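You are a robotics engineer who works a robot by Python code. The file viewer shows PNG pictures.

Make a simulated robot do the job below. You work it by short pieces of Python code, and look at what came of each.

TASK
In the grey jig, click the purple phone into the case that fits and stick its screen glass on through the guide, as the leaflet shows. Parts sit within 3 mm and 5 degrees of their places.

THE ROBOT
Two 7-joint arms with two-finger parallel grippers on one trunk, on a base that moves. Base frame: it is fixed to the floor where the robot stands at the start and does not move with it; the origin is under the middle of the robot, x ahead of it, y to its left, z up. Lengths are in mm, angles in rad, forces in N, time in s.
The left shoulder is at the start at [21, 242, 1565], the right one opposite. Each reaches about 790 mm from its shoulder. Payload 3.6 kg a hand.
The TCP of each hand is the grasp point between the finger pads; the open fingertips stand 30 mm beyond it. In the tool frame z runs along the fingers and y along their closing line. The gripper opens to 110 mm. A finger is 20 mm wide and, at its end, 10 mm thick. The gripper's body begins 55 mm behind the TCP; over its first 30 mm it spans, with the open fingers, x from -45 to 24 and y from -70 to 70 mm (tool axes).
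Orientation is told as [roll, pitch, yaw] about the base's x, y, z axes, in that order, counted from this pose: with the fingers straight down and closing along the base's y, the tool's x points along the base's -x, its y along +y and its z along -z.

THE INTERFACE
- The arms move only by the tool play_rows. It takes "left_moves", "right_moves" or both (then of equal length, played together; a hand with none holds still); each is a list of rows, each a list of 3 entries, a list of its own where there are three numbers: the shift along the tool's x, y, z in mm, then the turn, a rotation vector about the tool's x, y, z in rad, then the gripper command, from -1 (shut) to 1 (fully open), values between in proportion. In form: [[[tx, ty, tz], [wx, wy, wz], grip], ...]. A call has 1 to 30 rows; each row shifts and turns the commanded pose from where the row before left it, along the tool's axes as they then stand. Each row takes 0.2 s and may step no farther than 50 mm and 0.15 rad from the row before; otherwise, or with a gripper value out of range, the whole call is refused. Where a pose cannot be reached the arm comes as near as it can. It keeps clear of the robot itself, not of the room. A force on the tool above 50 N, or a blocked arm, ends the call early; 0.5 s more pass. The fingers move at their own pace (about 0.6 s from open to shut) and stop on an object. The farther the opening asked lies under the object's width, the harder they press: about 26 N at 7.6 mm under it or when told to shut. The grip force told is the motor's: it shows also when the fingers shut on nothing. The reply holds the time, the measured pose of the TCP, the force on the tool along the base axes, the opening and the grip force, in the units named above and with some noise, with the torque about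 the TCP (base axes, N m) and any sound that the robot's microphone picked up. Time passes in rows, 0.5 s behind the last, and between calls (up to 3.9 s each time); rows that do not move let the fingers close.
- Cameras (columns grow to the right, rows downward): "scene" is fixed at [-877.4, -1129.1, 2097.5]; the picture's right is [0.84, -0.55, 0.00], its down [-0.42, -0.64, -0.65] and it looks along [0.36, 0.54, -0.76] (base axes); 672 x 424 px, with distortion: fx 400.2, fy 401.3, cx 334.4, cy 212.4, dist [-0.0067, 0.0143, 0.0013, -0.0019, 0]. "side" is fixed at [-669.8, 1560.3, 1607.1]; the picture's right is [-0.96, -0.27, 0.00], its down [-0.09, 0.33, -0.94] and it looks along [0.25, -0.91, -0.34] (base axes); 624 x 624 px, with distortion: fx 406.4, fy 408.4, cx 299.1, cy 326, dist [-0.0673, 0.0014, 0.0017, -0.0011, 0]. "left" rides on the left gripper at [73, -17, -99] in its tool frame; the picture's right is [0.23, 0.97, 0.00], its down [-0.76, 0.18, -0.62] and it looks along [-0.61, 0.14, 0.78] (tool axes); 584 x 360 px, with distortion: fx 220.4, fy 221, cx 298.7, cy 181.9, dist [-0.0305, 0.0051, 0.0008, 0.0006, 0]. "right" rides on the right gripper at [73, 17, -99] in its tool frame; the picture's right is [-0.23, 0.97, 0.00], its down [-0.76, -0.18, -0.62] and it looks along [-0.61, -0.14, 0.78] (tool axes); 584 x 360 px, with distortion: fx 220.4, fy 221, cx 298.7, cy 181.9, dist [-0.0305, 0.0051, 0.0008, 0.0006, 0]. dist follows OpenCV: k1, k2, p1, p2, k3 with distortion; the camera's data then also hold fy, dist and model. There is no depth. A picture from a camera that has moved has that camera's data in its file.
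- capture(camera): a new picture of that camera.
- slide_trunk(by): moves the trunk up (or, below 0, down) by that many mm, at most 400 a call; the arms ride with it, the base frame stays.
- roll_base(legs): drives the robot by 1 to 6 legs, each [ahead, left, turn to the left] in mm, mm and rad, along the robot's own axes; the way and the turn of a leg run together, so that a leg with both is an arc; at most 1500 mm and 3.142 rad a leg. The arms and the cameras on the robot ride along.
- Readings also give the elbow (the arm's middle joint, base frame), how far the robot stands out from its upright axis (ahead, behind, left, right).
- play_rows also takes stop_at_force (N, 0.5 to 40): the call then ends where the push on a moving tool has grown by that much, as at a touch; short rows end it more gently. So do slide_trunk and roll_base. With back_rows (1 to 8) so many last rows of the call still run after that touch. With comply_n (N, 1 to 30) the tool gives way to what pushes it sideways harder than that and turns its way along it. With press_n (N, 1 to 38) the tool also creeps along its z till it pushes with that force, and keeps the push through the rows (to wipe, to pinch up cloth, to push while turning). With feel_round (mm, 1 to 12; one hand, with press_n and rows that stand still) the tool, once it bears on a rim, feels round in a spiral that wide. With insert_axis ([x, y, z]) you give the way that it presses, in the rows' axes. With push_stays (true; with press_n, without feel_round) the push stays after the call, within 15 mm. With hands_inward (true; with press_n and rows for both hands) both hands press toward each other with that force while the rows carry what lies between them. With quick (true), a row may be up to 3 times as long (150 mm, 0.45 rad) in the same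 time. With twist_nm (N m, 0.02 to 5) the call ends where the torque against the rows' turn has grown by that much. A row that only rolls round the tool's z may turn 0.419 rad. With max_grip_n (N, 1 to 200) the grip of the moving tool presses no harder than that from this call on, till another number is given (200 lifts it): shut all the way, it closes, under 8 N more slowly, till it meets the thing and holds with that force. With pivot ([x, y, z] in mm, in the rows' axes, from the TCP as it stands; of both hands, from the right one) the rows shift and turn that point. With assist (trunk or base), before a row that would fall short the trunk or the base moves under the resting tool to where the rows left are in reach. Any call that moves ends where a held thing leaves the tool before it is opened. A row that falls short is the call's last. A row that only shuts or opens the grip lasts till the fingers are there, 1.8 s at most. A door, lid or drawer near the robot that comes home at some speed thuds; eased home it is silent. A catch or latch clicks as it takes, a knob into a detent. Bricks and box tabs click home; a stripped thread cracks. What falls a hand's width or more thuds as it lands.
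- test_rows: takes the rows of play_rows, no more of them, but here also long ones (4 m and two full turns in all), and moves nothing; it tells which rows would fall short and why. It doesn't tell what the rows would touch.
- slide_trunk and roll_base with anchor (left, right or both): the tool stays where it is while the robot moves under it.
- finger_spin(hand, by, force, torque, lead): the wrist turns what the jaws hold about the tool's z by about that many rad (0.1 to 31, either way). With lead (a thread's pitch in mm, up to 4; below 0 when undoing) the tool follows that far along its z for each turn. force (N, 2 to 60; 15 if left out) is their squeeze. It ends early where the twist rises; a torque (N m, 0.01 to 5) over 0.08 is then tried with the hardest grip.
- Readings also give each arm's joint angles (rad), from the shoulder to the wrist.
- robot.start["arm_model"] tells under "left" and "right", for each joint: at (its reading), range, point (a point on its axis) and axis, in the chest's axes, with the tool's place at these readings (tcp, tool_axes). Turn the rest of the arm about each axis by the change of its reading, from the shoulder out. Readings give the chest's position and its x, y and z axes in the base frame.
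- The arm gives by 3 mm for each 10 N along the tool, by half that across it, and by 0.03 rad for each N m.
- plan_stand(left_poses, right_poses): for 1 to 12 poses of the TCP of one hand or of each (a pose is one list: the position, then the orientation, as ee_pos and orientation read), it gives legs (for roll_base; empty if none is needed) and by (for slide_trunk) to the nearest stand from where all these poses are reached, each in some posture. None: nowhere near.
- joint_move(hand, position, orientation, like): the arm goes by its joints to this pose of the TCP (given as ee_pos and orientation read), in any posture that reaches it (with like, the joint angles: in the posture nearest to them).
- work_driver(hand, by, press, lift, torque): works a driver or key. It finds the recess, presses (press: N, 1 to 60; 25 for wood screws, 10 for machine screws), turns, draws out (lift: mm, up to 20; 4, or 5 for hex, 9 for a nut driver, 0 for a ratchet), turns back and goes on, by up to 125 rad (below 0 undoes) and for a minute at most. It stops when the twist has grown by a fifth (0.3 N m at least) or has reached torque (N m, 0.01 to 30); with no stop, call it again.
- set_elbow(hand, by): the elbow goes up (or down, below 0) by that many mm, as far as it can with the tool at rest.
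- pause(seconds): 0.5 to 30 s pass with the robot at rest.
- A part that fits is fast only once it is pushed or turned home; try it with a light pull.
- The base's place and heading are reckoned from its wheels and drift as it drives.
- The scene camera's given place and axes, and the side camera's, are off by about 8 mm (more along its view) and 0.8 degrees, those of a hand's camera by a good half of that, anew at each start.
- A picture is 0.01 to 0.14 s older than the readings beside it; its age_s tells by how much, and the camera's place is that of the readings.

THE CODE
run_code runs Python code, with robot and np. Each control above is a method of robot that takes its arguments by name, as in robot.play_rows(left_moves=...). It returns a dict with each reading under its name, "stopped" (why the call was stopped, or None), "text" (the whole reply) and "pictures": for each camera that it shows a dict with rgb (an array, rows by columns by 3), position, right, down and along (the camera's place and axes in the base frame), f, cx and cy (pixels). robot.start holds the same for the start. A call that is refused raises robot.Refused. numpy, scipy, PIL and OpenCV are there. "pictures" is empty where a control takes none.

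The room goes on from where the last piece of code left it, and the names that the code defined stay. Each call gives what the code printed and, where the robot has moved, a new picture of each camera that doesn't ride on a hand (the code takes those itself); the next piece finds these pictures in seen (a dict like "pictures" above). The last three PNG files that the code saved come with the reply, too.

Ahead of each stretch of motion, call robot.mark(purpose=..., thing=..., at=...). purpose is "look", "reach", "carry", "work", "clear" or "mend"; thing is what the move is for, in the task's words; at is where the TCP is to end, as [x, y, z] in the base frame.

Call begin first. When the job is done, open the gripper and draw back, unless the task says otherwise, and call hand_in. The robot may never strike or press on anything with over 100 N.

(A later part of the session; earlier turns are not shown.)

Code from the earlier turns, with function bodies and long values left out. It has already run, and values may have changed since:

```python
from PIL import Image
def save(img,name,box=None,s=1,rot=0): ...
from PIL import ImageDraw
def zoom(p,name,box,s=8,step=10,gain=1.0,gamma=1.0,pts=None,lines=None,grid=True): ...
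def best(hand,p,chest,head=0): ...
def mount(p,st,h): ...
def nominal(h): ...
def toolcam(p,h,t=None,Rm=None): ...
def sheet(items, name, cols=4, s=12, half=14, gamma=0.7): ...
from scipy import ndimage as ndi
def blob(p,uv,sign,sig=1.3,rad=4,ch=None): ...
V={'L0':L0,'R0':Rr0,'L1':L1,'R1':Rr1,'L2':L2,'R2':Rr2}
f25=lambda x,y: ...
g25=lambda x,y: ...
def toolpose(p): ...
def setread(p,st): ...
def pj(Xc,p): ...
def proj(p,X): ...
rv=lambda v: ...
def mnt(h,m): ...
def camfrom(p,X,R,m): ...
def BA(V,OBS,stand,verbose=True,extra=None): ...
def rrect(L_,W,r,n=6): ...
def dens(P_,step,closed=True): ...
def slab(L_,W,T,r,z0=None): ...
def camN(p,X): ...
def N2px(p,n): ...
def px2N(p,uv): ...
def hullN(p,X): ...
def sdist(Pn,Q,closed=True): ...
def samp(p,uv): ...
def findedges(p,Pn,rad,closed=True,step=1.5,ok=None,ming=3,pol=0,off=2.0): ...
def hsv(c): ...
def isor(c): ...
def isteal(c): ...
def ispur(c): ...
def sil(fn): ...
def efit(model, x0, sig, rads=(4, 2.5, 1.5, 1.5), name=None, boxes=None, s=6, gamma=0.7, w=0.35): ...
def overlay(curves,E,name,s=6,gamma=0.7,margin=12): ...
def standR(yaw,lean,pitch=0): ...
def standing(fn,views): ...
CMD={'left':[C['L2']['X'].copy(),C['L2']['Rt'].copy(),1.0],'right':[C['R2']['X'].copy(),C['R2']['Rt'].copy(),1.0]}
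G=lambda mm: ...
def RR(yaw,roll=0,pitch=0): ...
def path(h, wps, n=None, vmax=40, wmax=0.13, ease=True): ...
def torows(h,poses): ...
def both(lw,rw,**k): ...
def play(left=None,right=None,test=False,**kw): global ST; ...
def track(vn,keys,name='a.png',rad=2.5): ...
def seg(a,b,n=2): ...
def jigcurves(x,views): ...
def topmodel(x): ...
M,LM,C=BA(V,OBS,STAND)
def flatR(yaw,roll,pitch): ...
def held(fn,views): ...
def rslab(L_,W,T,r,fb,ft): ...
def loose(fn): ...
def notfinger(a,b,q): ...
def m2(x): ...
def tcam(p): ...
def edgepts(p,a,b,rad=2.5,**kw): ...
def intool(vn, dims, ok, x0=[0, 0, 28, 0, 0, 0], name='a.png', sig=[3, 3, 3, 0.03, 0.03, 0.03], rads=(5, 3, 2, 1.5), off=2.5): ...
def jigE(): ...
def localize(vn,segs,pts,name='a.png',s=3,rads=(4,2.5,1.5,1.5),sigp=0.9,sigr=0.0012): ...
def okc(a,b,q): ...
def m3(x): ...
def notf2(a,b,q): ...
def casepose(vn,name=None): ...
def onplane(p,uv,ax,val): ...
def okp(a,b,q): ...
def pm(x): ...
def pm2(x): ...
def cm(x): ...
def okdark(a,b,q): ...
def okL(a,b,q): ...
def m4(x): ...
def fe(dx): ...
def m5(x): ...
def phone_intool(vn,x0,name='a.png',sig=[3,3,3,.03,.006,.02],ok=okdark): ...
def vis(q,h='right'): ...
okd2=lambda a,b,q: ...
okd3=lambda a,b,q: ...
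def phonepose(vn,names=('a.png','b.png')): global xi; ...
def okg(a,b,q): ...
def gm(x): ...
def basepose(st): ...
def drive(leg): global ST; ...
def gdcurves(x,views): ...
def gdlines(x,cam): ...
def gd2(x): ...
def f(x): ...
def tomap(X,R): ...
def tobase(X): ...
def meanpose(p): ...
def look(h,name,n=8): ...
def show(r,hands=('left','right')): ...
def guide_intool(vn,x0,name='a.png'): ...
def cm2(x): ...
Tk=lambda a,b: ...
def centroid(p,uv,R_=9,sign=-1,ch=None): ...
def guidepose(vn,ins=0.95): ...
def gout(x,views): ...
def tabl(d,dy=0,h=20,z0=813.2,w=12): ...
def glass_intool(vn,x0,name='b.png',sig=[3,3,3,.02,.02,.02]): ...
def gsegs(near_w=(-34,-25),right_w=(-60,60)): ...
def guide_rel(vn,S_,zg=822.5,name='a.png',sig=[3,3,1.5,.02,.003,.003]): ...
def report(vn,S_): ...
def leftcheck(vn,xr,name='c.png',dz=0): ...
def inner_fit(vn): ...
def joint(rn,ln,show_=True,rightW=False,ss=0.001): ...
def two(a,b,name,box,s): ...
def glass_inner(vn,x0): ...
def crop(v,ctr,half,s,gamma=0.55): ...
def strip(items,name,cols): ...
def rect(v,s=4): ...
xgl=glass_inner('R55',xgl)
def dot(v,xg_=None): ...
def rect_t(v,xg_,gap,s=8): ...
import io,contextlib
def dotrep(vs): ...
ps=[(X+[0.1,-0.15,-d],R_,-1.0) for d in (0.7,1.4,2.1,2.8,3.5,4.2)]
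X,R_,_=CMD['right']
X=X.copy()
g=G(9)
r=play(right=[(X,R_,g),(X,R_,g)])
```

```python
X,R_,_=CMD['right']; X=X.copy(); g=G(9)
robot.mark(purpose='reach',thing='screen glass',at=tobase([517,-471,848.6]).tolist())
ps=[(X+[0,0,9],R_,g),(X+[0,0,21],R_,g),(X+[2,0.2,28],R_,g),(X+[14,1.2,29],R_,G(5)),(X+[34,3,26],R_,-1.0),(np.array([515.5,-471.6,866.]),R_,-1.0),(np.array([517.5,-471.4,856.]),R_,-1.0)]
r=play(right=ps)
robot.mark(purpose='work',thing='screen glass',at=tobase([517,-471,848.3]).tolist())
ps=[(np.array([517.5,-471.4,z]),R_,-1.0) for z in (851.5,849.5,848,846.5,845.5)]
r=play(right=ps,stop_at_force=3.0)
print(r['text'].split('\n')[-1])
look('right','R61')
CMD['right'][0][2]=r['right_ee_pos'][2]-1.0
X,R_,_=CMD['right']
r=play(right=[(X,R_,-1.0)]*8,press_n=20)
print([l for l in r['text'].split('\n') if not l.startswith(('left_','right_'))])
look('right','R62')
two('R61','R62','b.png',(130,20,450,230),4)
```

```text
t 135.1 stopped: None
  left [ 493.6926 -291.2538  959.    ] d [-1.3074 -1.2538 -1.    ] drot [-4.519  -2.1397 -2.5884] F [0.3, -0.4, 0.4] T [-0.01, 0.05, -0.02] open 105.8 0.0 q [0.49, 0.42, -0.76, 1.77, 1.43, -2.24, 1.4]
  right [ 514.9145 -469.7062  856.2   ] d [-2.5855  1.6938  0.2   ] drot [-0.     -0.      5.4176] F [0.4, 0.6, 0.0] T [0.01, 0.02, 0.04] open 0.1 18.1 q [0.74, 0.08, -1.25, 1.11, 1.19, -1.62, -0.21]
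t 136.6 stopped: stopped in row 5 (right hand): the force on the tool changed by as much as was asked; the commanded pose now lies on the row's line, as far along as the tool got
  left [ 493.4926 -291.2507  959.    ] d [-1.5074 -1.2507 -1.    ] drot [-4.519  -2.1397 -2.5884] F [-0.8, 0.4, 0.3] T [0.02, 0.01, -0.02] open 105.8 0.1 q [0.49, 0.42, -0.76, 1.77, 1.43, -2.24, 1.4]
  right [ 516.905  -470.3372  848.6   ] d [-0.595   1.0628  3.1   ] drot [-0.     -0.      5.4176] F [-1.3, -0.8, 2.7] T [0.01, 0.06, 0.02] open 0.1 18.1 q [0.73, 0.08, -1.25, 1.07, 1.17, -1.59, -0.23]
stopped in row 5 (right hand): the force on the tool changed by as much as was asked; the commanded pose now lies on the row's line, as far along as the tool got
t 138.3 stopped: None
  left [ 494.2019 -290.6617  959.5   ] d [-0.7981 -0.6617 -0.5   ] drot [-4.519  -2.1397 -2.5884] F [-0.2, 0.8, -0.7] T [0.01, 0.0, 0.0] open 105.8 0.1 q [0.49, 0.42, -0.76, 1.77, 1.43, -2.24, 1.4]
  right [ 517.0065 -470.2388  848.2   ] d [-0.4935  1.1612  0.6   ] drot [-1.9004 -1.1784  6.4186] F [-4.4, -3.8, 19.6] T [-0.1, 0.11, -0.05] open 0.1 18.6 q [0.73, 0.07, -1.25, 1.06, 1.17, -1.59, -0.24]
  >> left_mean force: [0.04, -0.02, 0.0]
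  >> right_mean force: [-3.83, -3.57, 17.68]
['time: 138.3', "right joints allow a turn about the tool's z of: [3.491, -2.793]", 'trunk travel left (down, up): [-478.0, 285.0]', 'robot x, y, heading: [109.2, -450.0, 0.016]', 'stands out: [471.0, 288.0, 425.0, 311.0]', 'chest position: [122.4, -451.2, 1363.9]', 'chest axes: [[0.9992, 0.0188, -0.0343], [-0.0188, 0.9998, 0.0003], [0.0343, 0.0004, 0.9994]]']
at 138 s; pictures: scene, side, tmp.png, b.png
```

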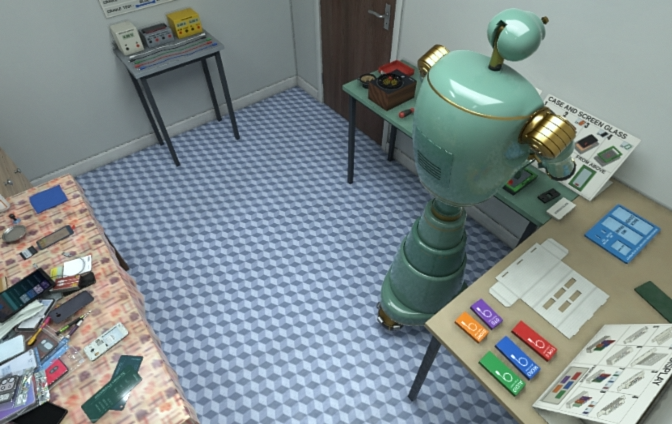

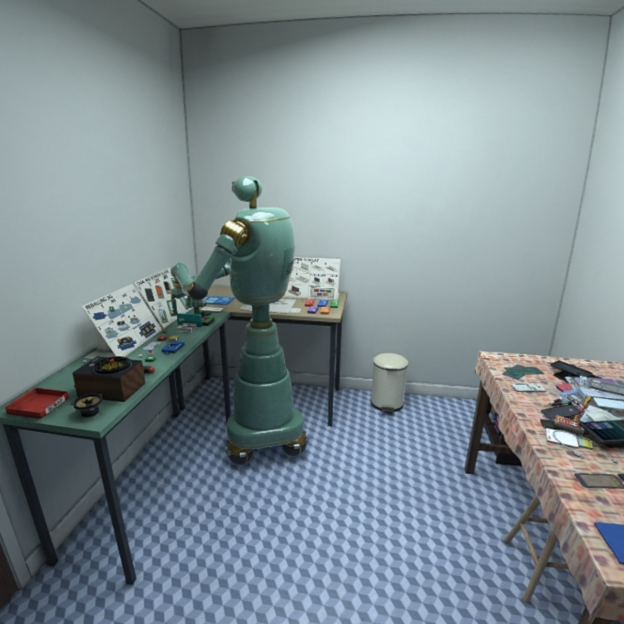

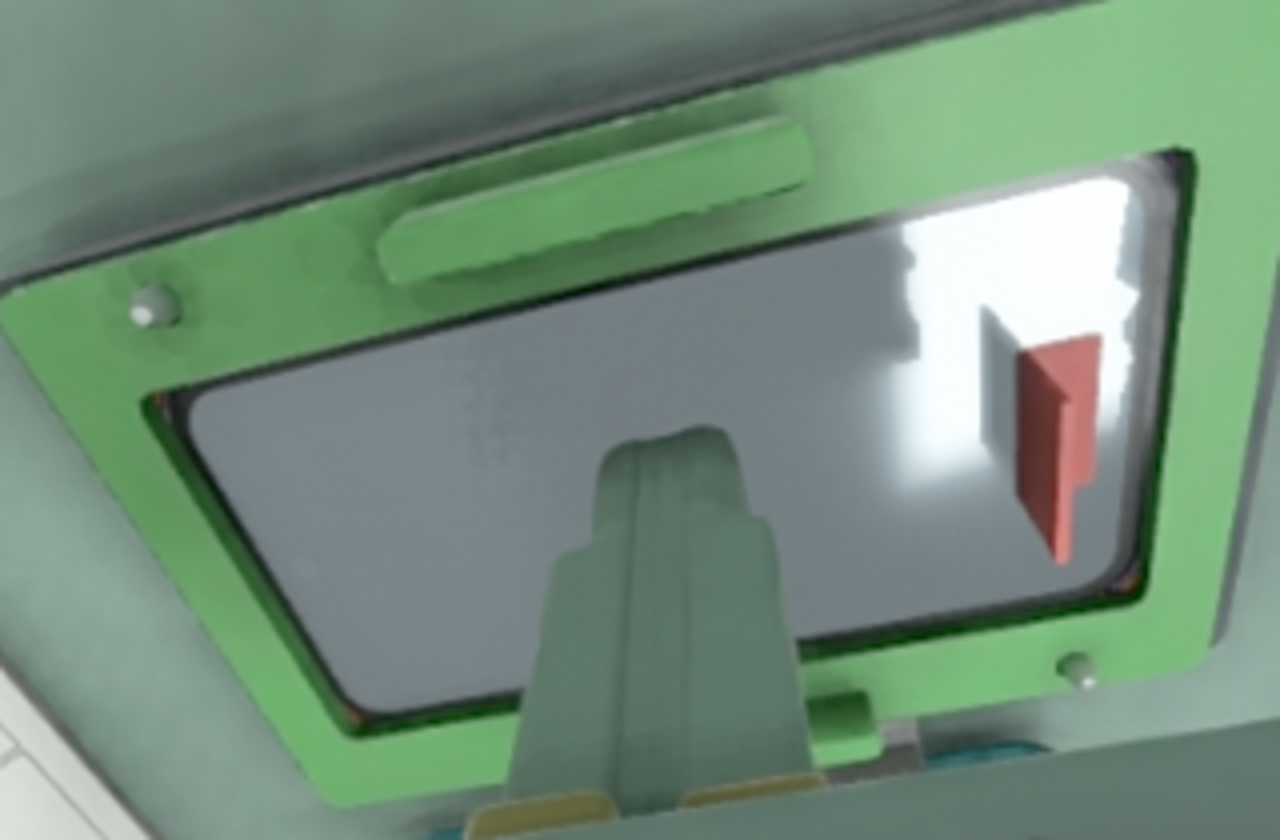

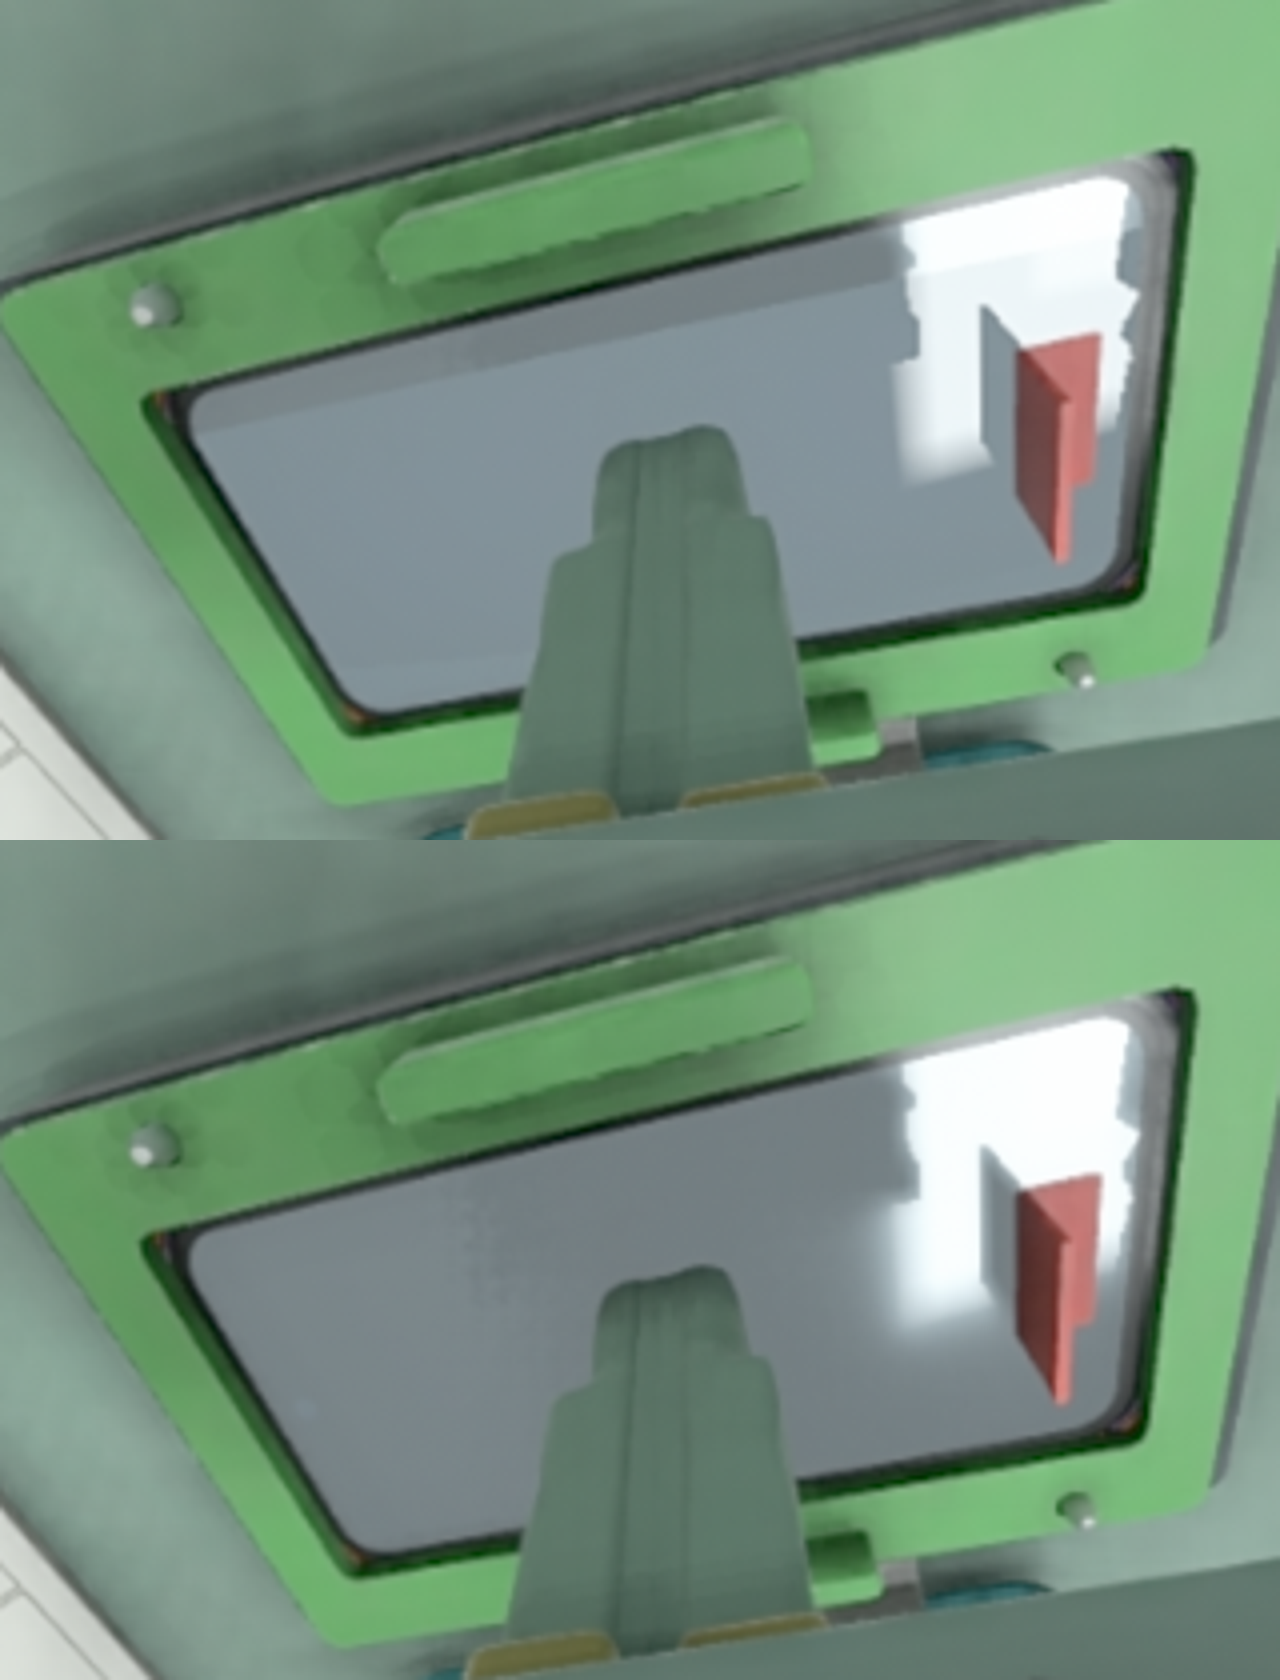

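```python
X,R_,_=CMD['right']; X=X.copy()
robot.mark(purpose='clear',thing='screen glass',at=tobase([513,-474,885]).tolist())
ps=[(X+[0,0,10],R_,-1.0),(X+[-1,0,26],R_,G(4)),(X+[-4,-2,42],R_,G(14))]
r=play(right=ps)
look('right','R63'); look('left','L63')
zoom(C['R63'],'b.png',(140,20,430,210),5,gamma=0.6,grid=False)
ims=[]
for v,lab in (('R59','held'),('R60','let go'),('R61','2.7N mid'),('R63','after 20N'),('L60','let go'),('L63','after 20N')):
    a=rect(v,4); m=np.median(a[150:200,420:520].reshape(-1,3),0); g=(a[:,:,2]/m[2]-1)*1200+130
    im=Image.fromarray(np.clip(g,0,255).astype(np.uint8)).convert('RGB'); d=ImageDraw.Draw(im); d.text((3,3),v+' '+lab,fill=(255,0,0))
    for x in range(-60,61,20):
        for y in range(-30,31,10): u,w=(x+78)*4,(40-y)*4; d.ellipse([u-1,w-1,u+1,w+1],fill=(255,0,0))
    ims.append(im)
strip(ims,'a.png',2)
```

```text
t 139.5 stopped: None
  left [ 494.8893 -291.4725  961.1   ] d [-0.1107 -1.4725  1.1   ] drot [-4.519  -2.1397 -2.5884] F [-0.9, -0.7, 0.4] T [-0.02, 0.06, -0.04] open 105.8 0.0 q [0.49, 0.42, -0.76, 1.77, 1.43, -2.24, 1.4]
  right [ 512.9509 -473.776   882.2   ] d [-0.5491 -0.376  -7.4   ] drot [-2.0817  0.8164  3.4166] F [0.2, 0.7, -0.4] T [0.0, -0.01, 0.01] open 14.2 0.3 q [0.74, 0.13, -1.23, 1.24, 1.24, -1.74, -0.12]
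at 140 s; pictures: scene, side, b.png, a.png
```

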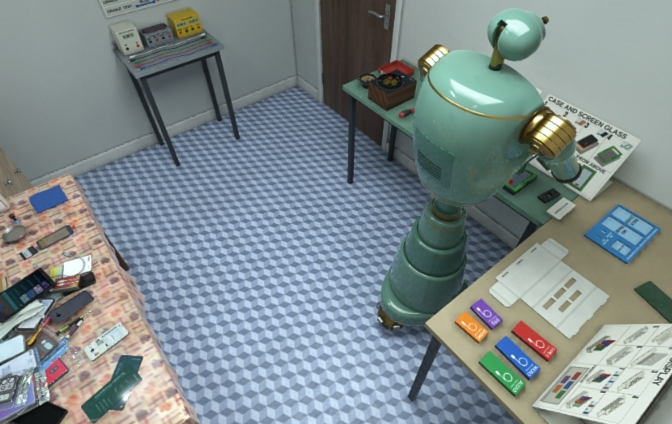

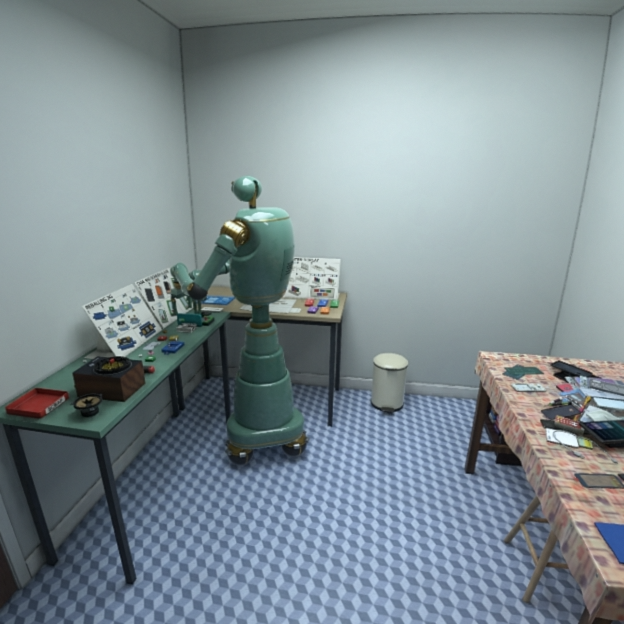

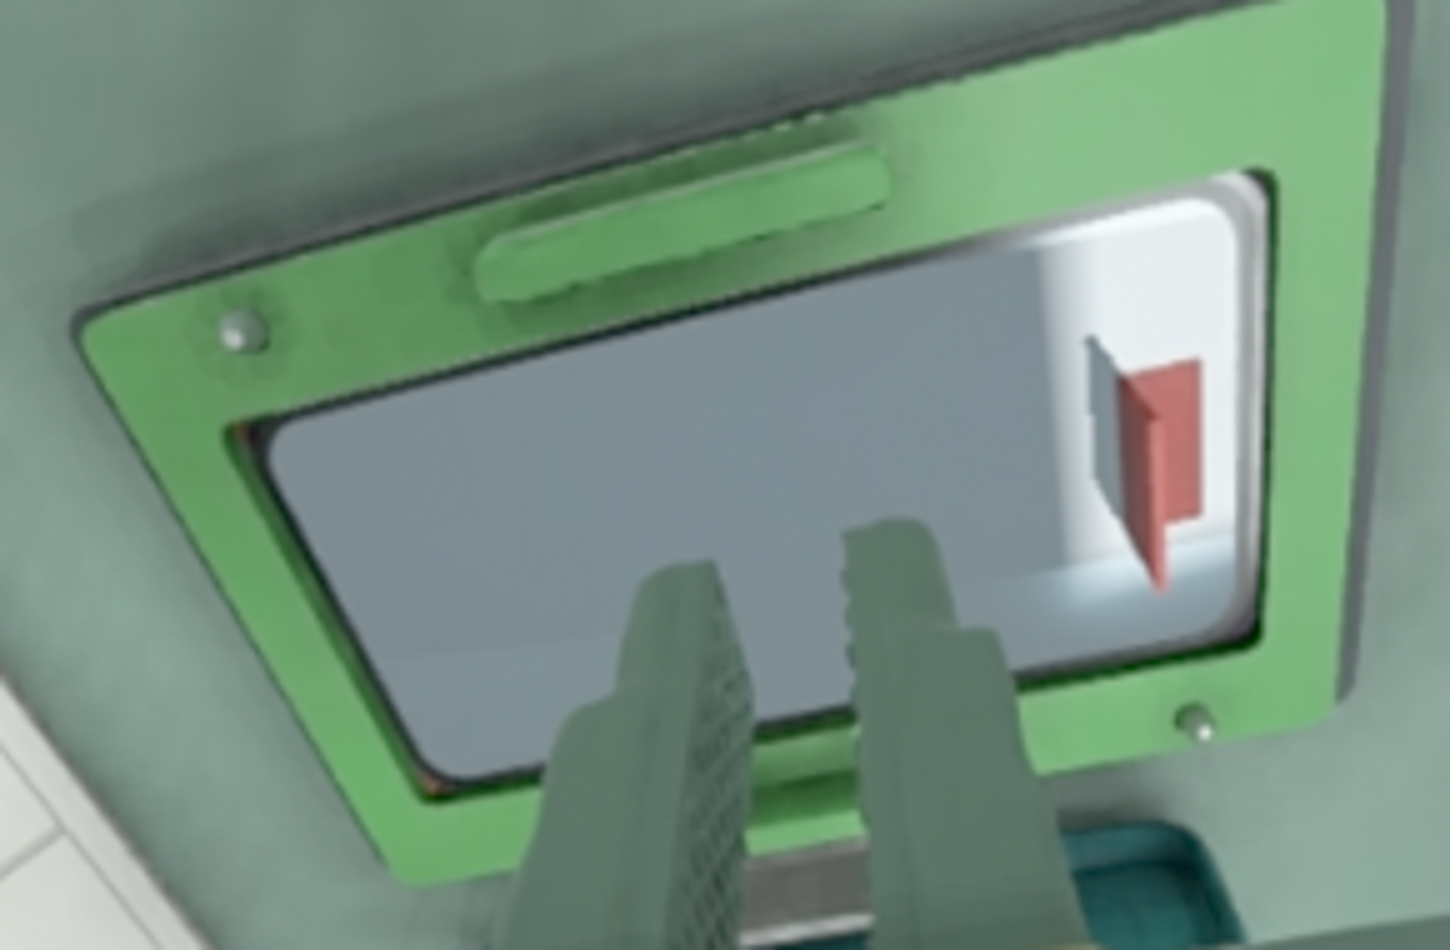

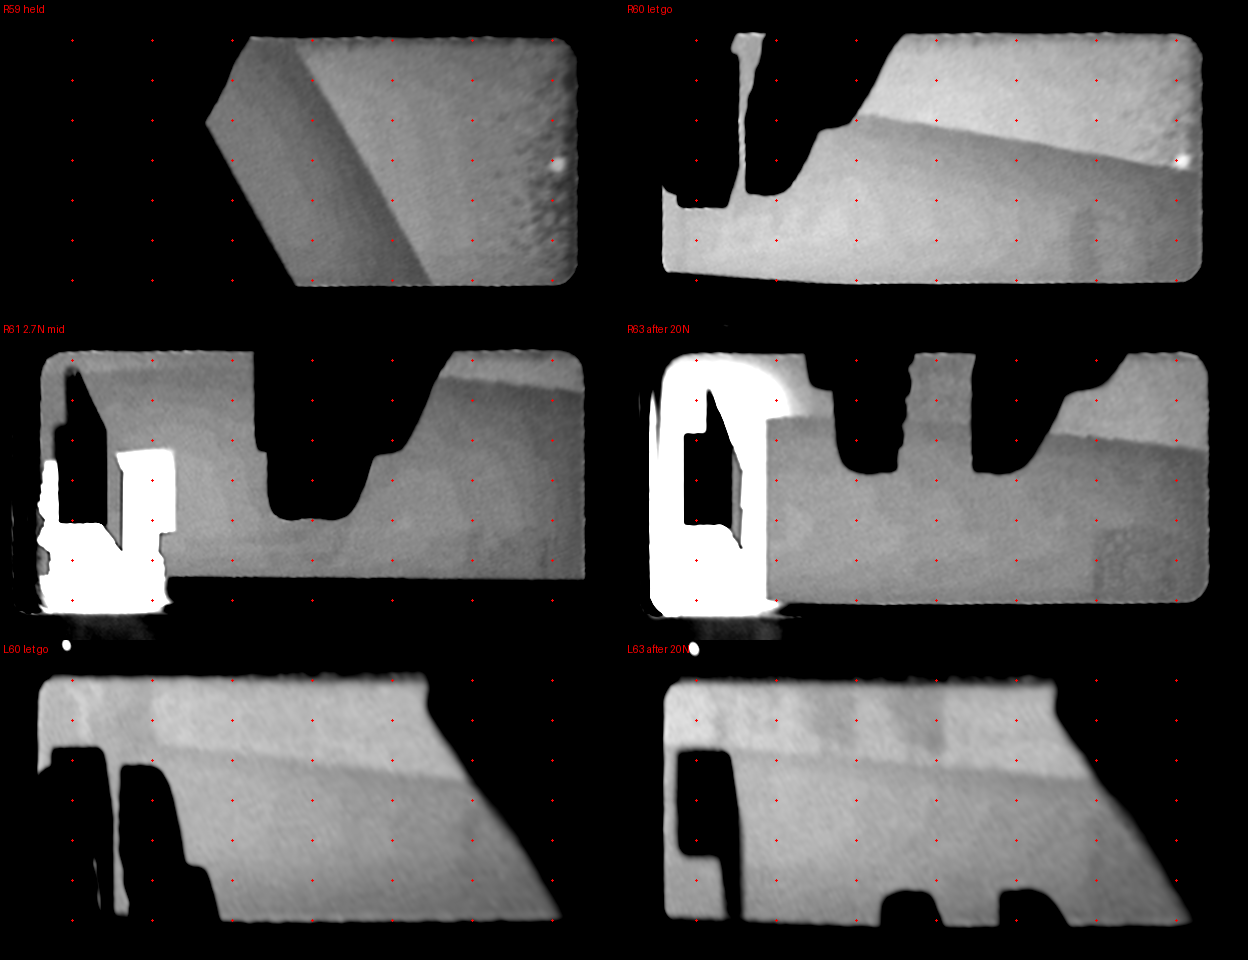

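```python
CMD['right'][0][2]=882.4
X,R_,_=CMD['right']; X=X.copy()
tgt=np.array([480,-545,1005.])
robot.mark(purpose='clear',thing='phone in the jig',at=tobase(tgt).tolist())
ps=path('right',[(X+[-6,-8,50],R_,G(55)),(tgt,R_,1.0)],vmax=40)
r=play(right=ps)
look('right','R64'); look('left','L64')
save(V['R64'],'a.png',None,2.5,180); save(V['L64'],'b.png',None,2.5,180)
ims=[]
for v in ('L60','L63','L64'):
    a=rect(v,4); m=np.median(a[150:200,300:380].reshape(-1,3),0); g=(a[:,:,2]/m[2]-1)*1200+130
    im=Image.fromarray(np.clip(g,0,255).astype(np.uint8)).convert('RGB'); ImageDraw.Draw(im).text((3,3),v,fill=(255,0,0)); ims.append(im)
strip(ims,'c.png',2)
```

```text
t 140.9 stopped: None
  left [ 494.7862 -291.6709  961.    ] d [-0.2138 -1.6709  1.    ] drot [-4.519  -2.1397 -2.5884] F [0.4, 0.4, 0.4] T [-0.04, -0.02, -0.02] open 105.8 0.0 q [0.49, 0.42, -0.76, 1.77, 1.43, -2.24, 1.4]
  right [ 480.3344 -545.1765 1006.6   ] d [ 0.3344 -0.1765  1.6   ] drot [ 2.0829 -0.8133  6.4166] F [1.0, 0.0, 0.6] T [0.04, 0.03, 0.03] open 109.8 0.1 q [0.84, 0.46, -1.18, 1.85, 1.66, -2.14, 0.28]
at 141 s; pictures: scene, side, a.png, b.png, c.png
```

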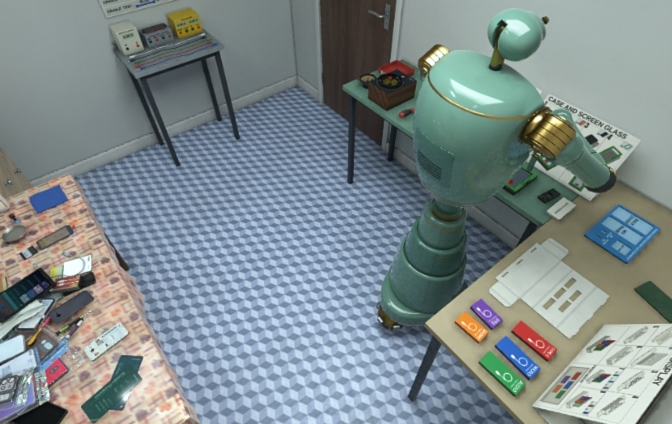

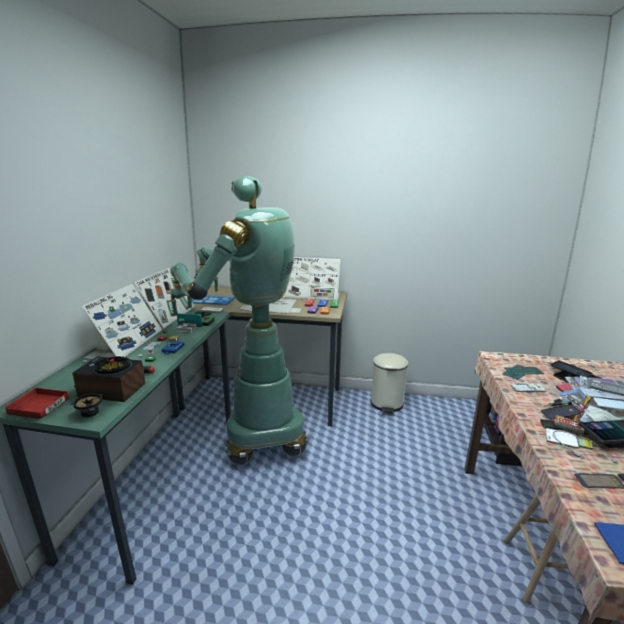

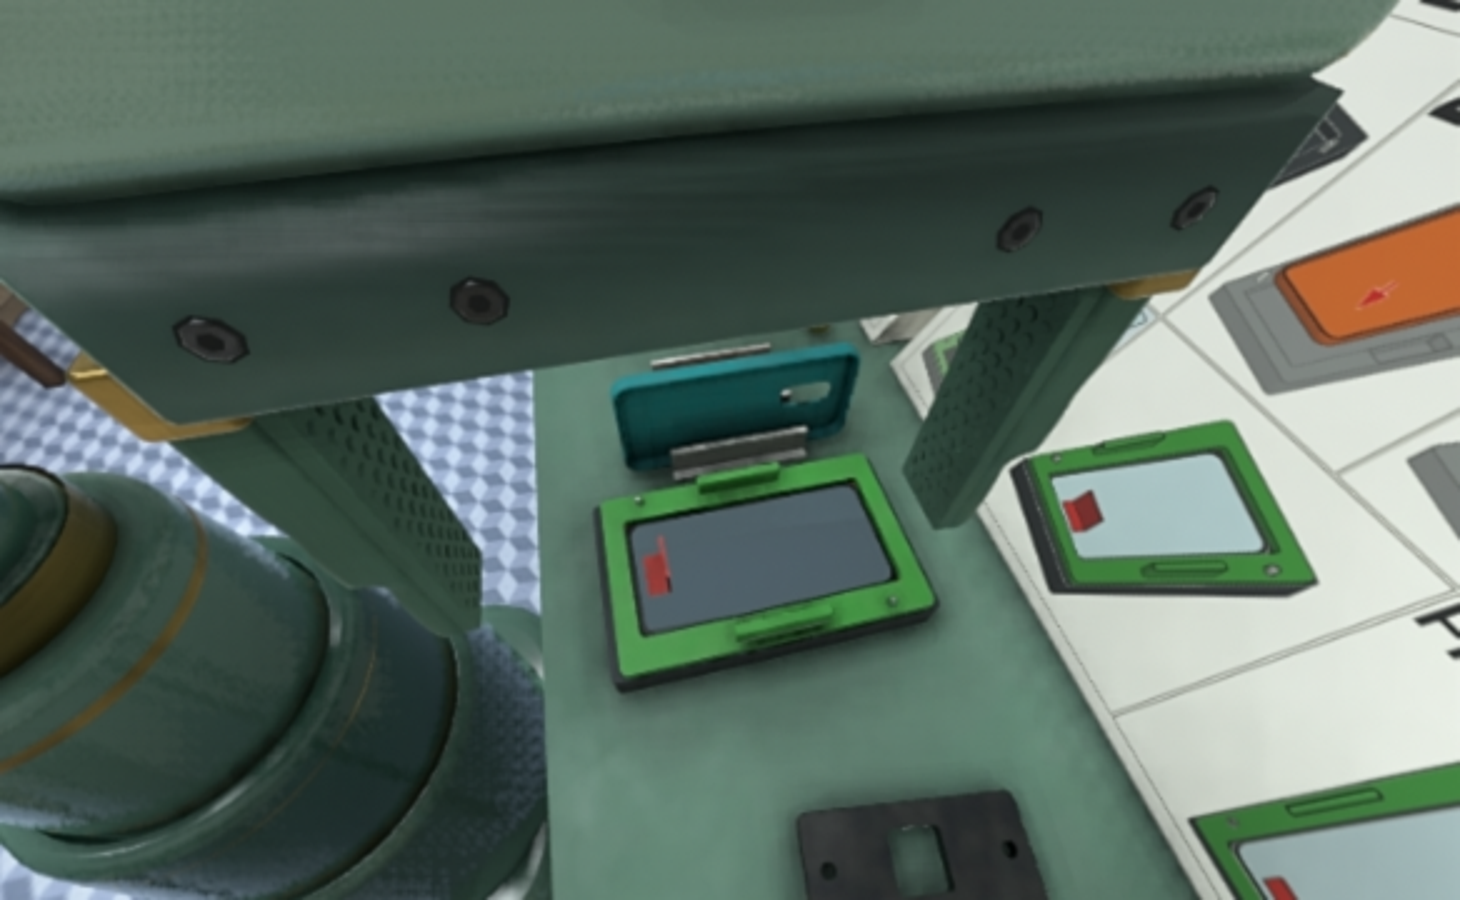

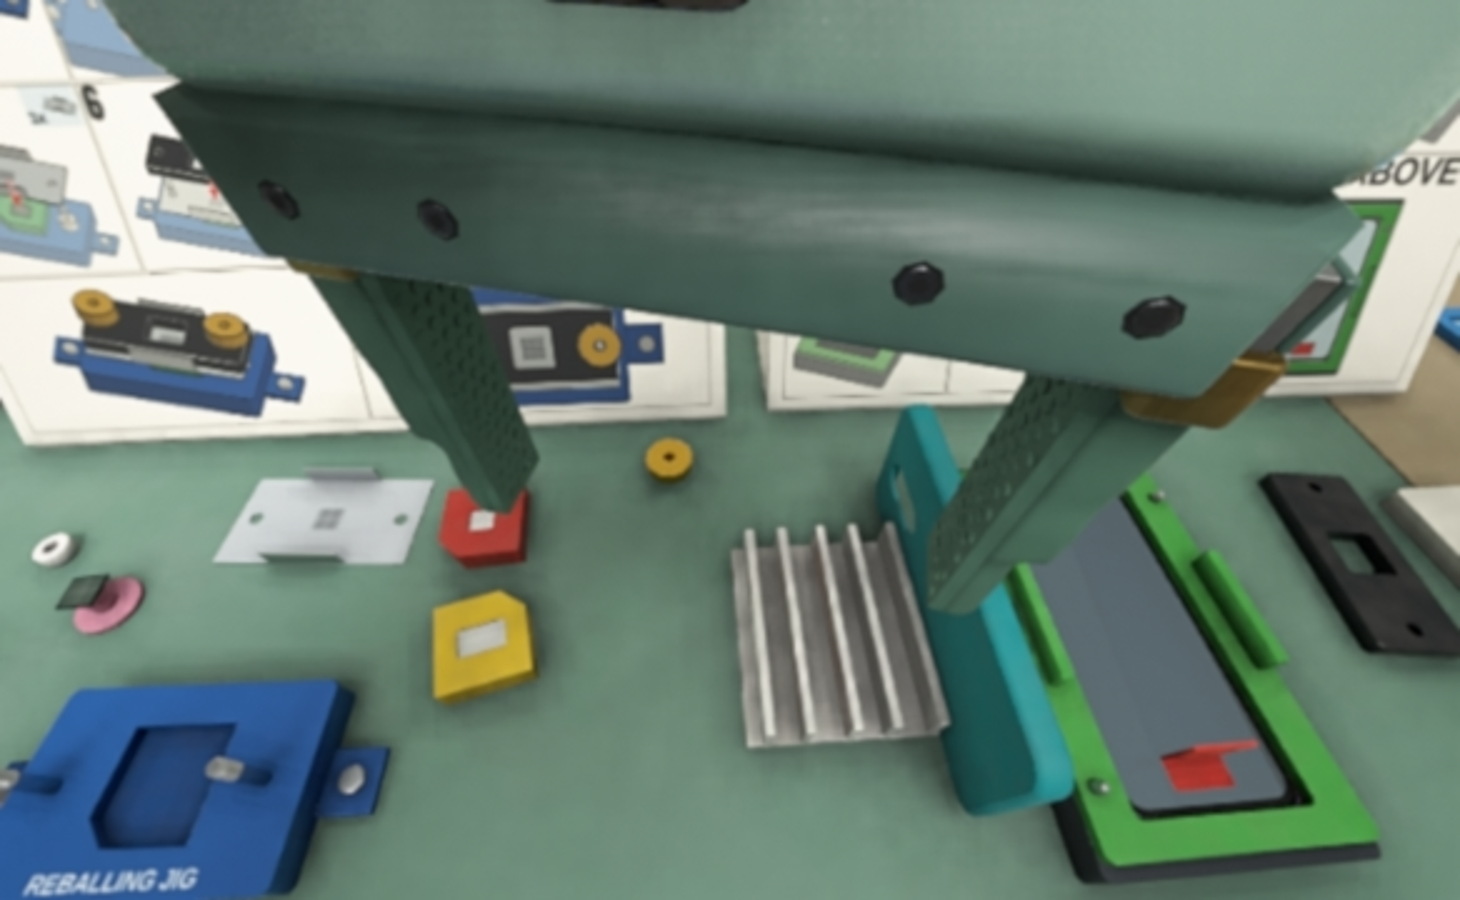

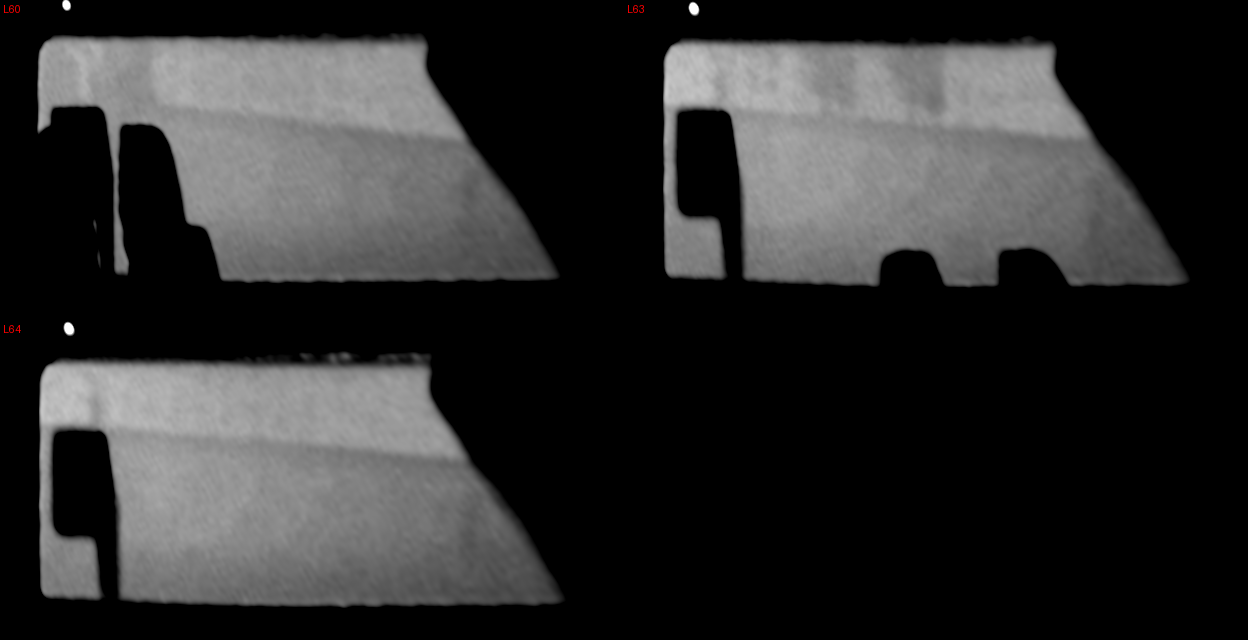

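Request:
hand_in()

```text
Handed in.
```

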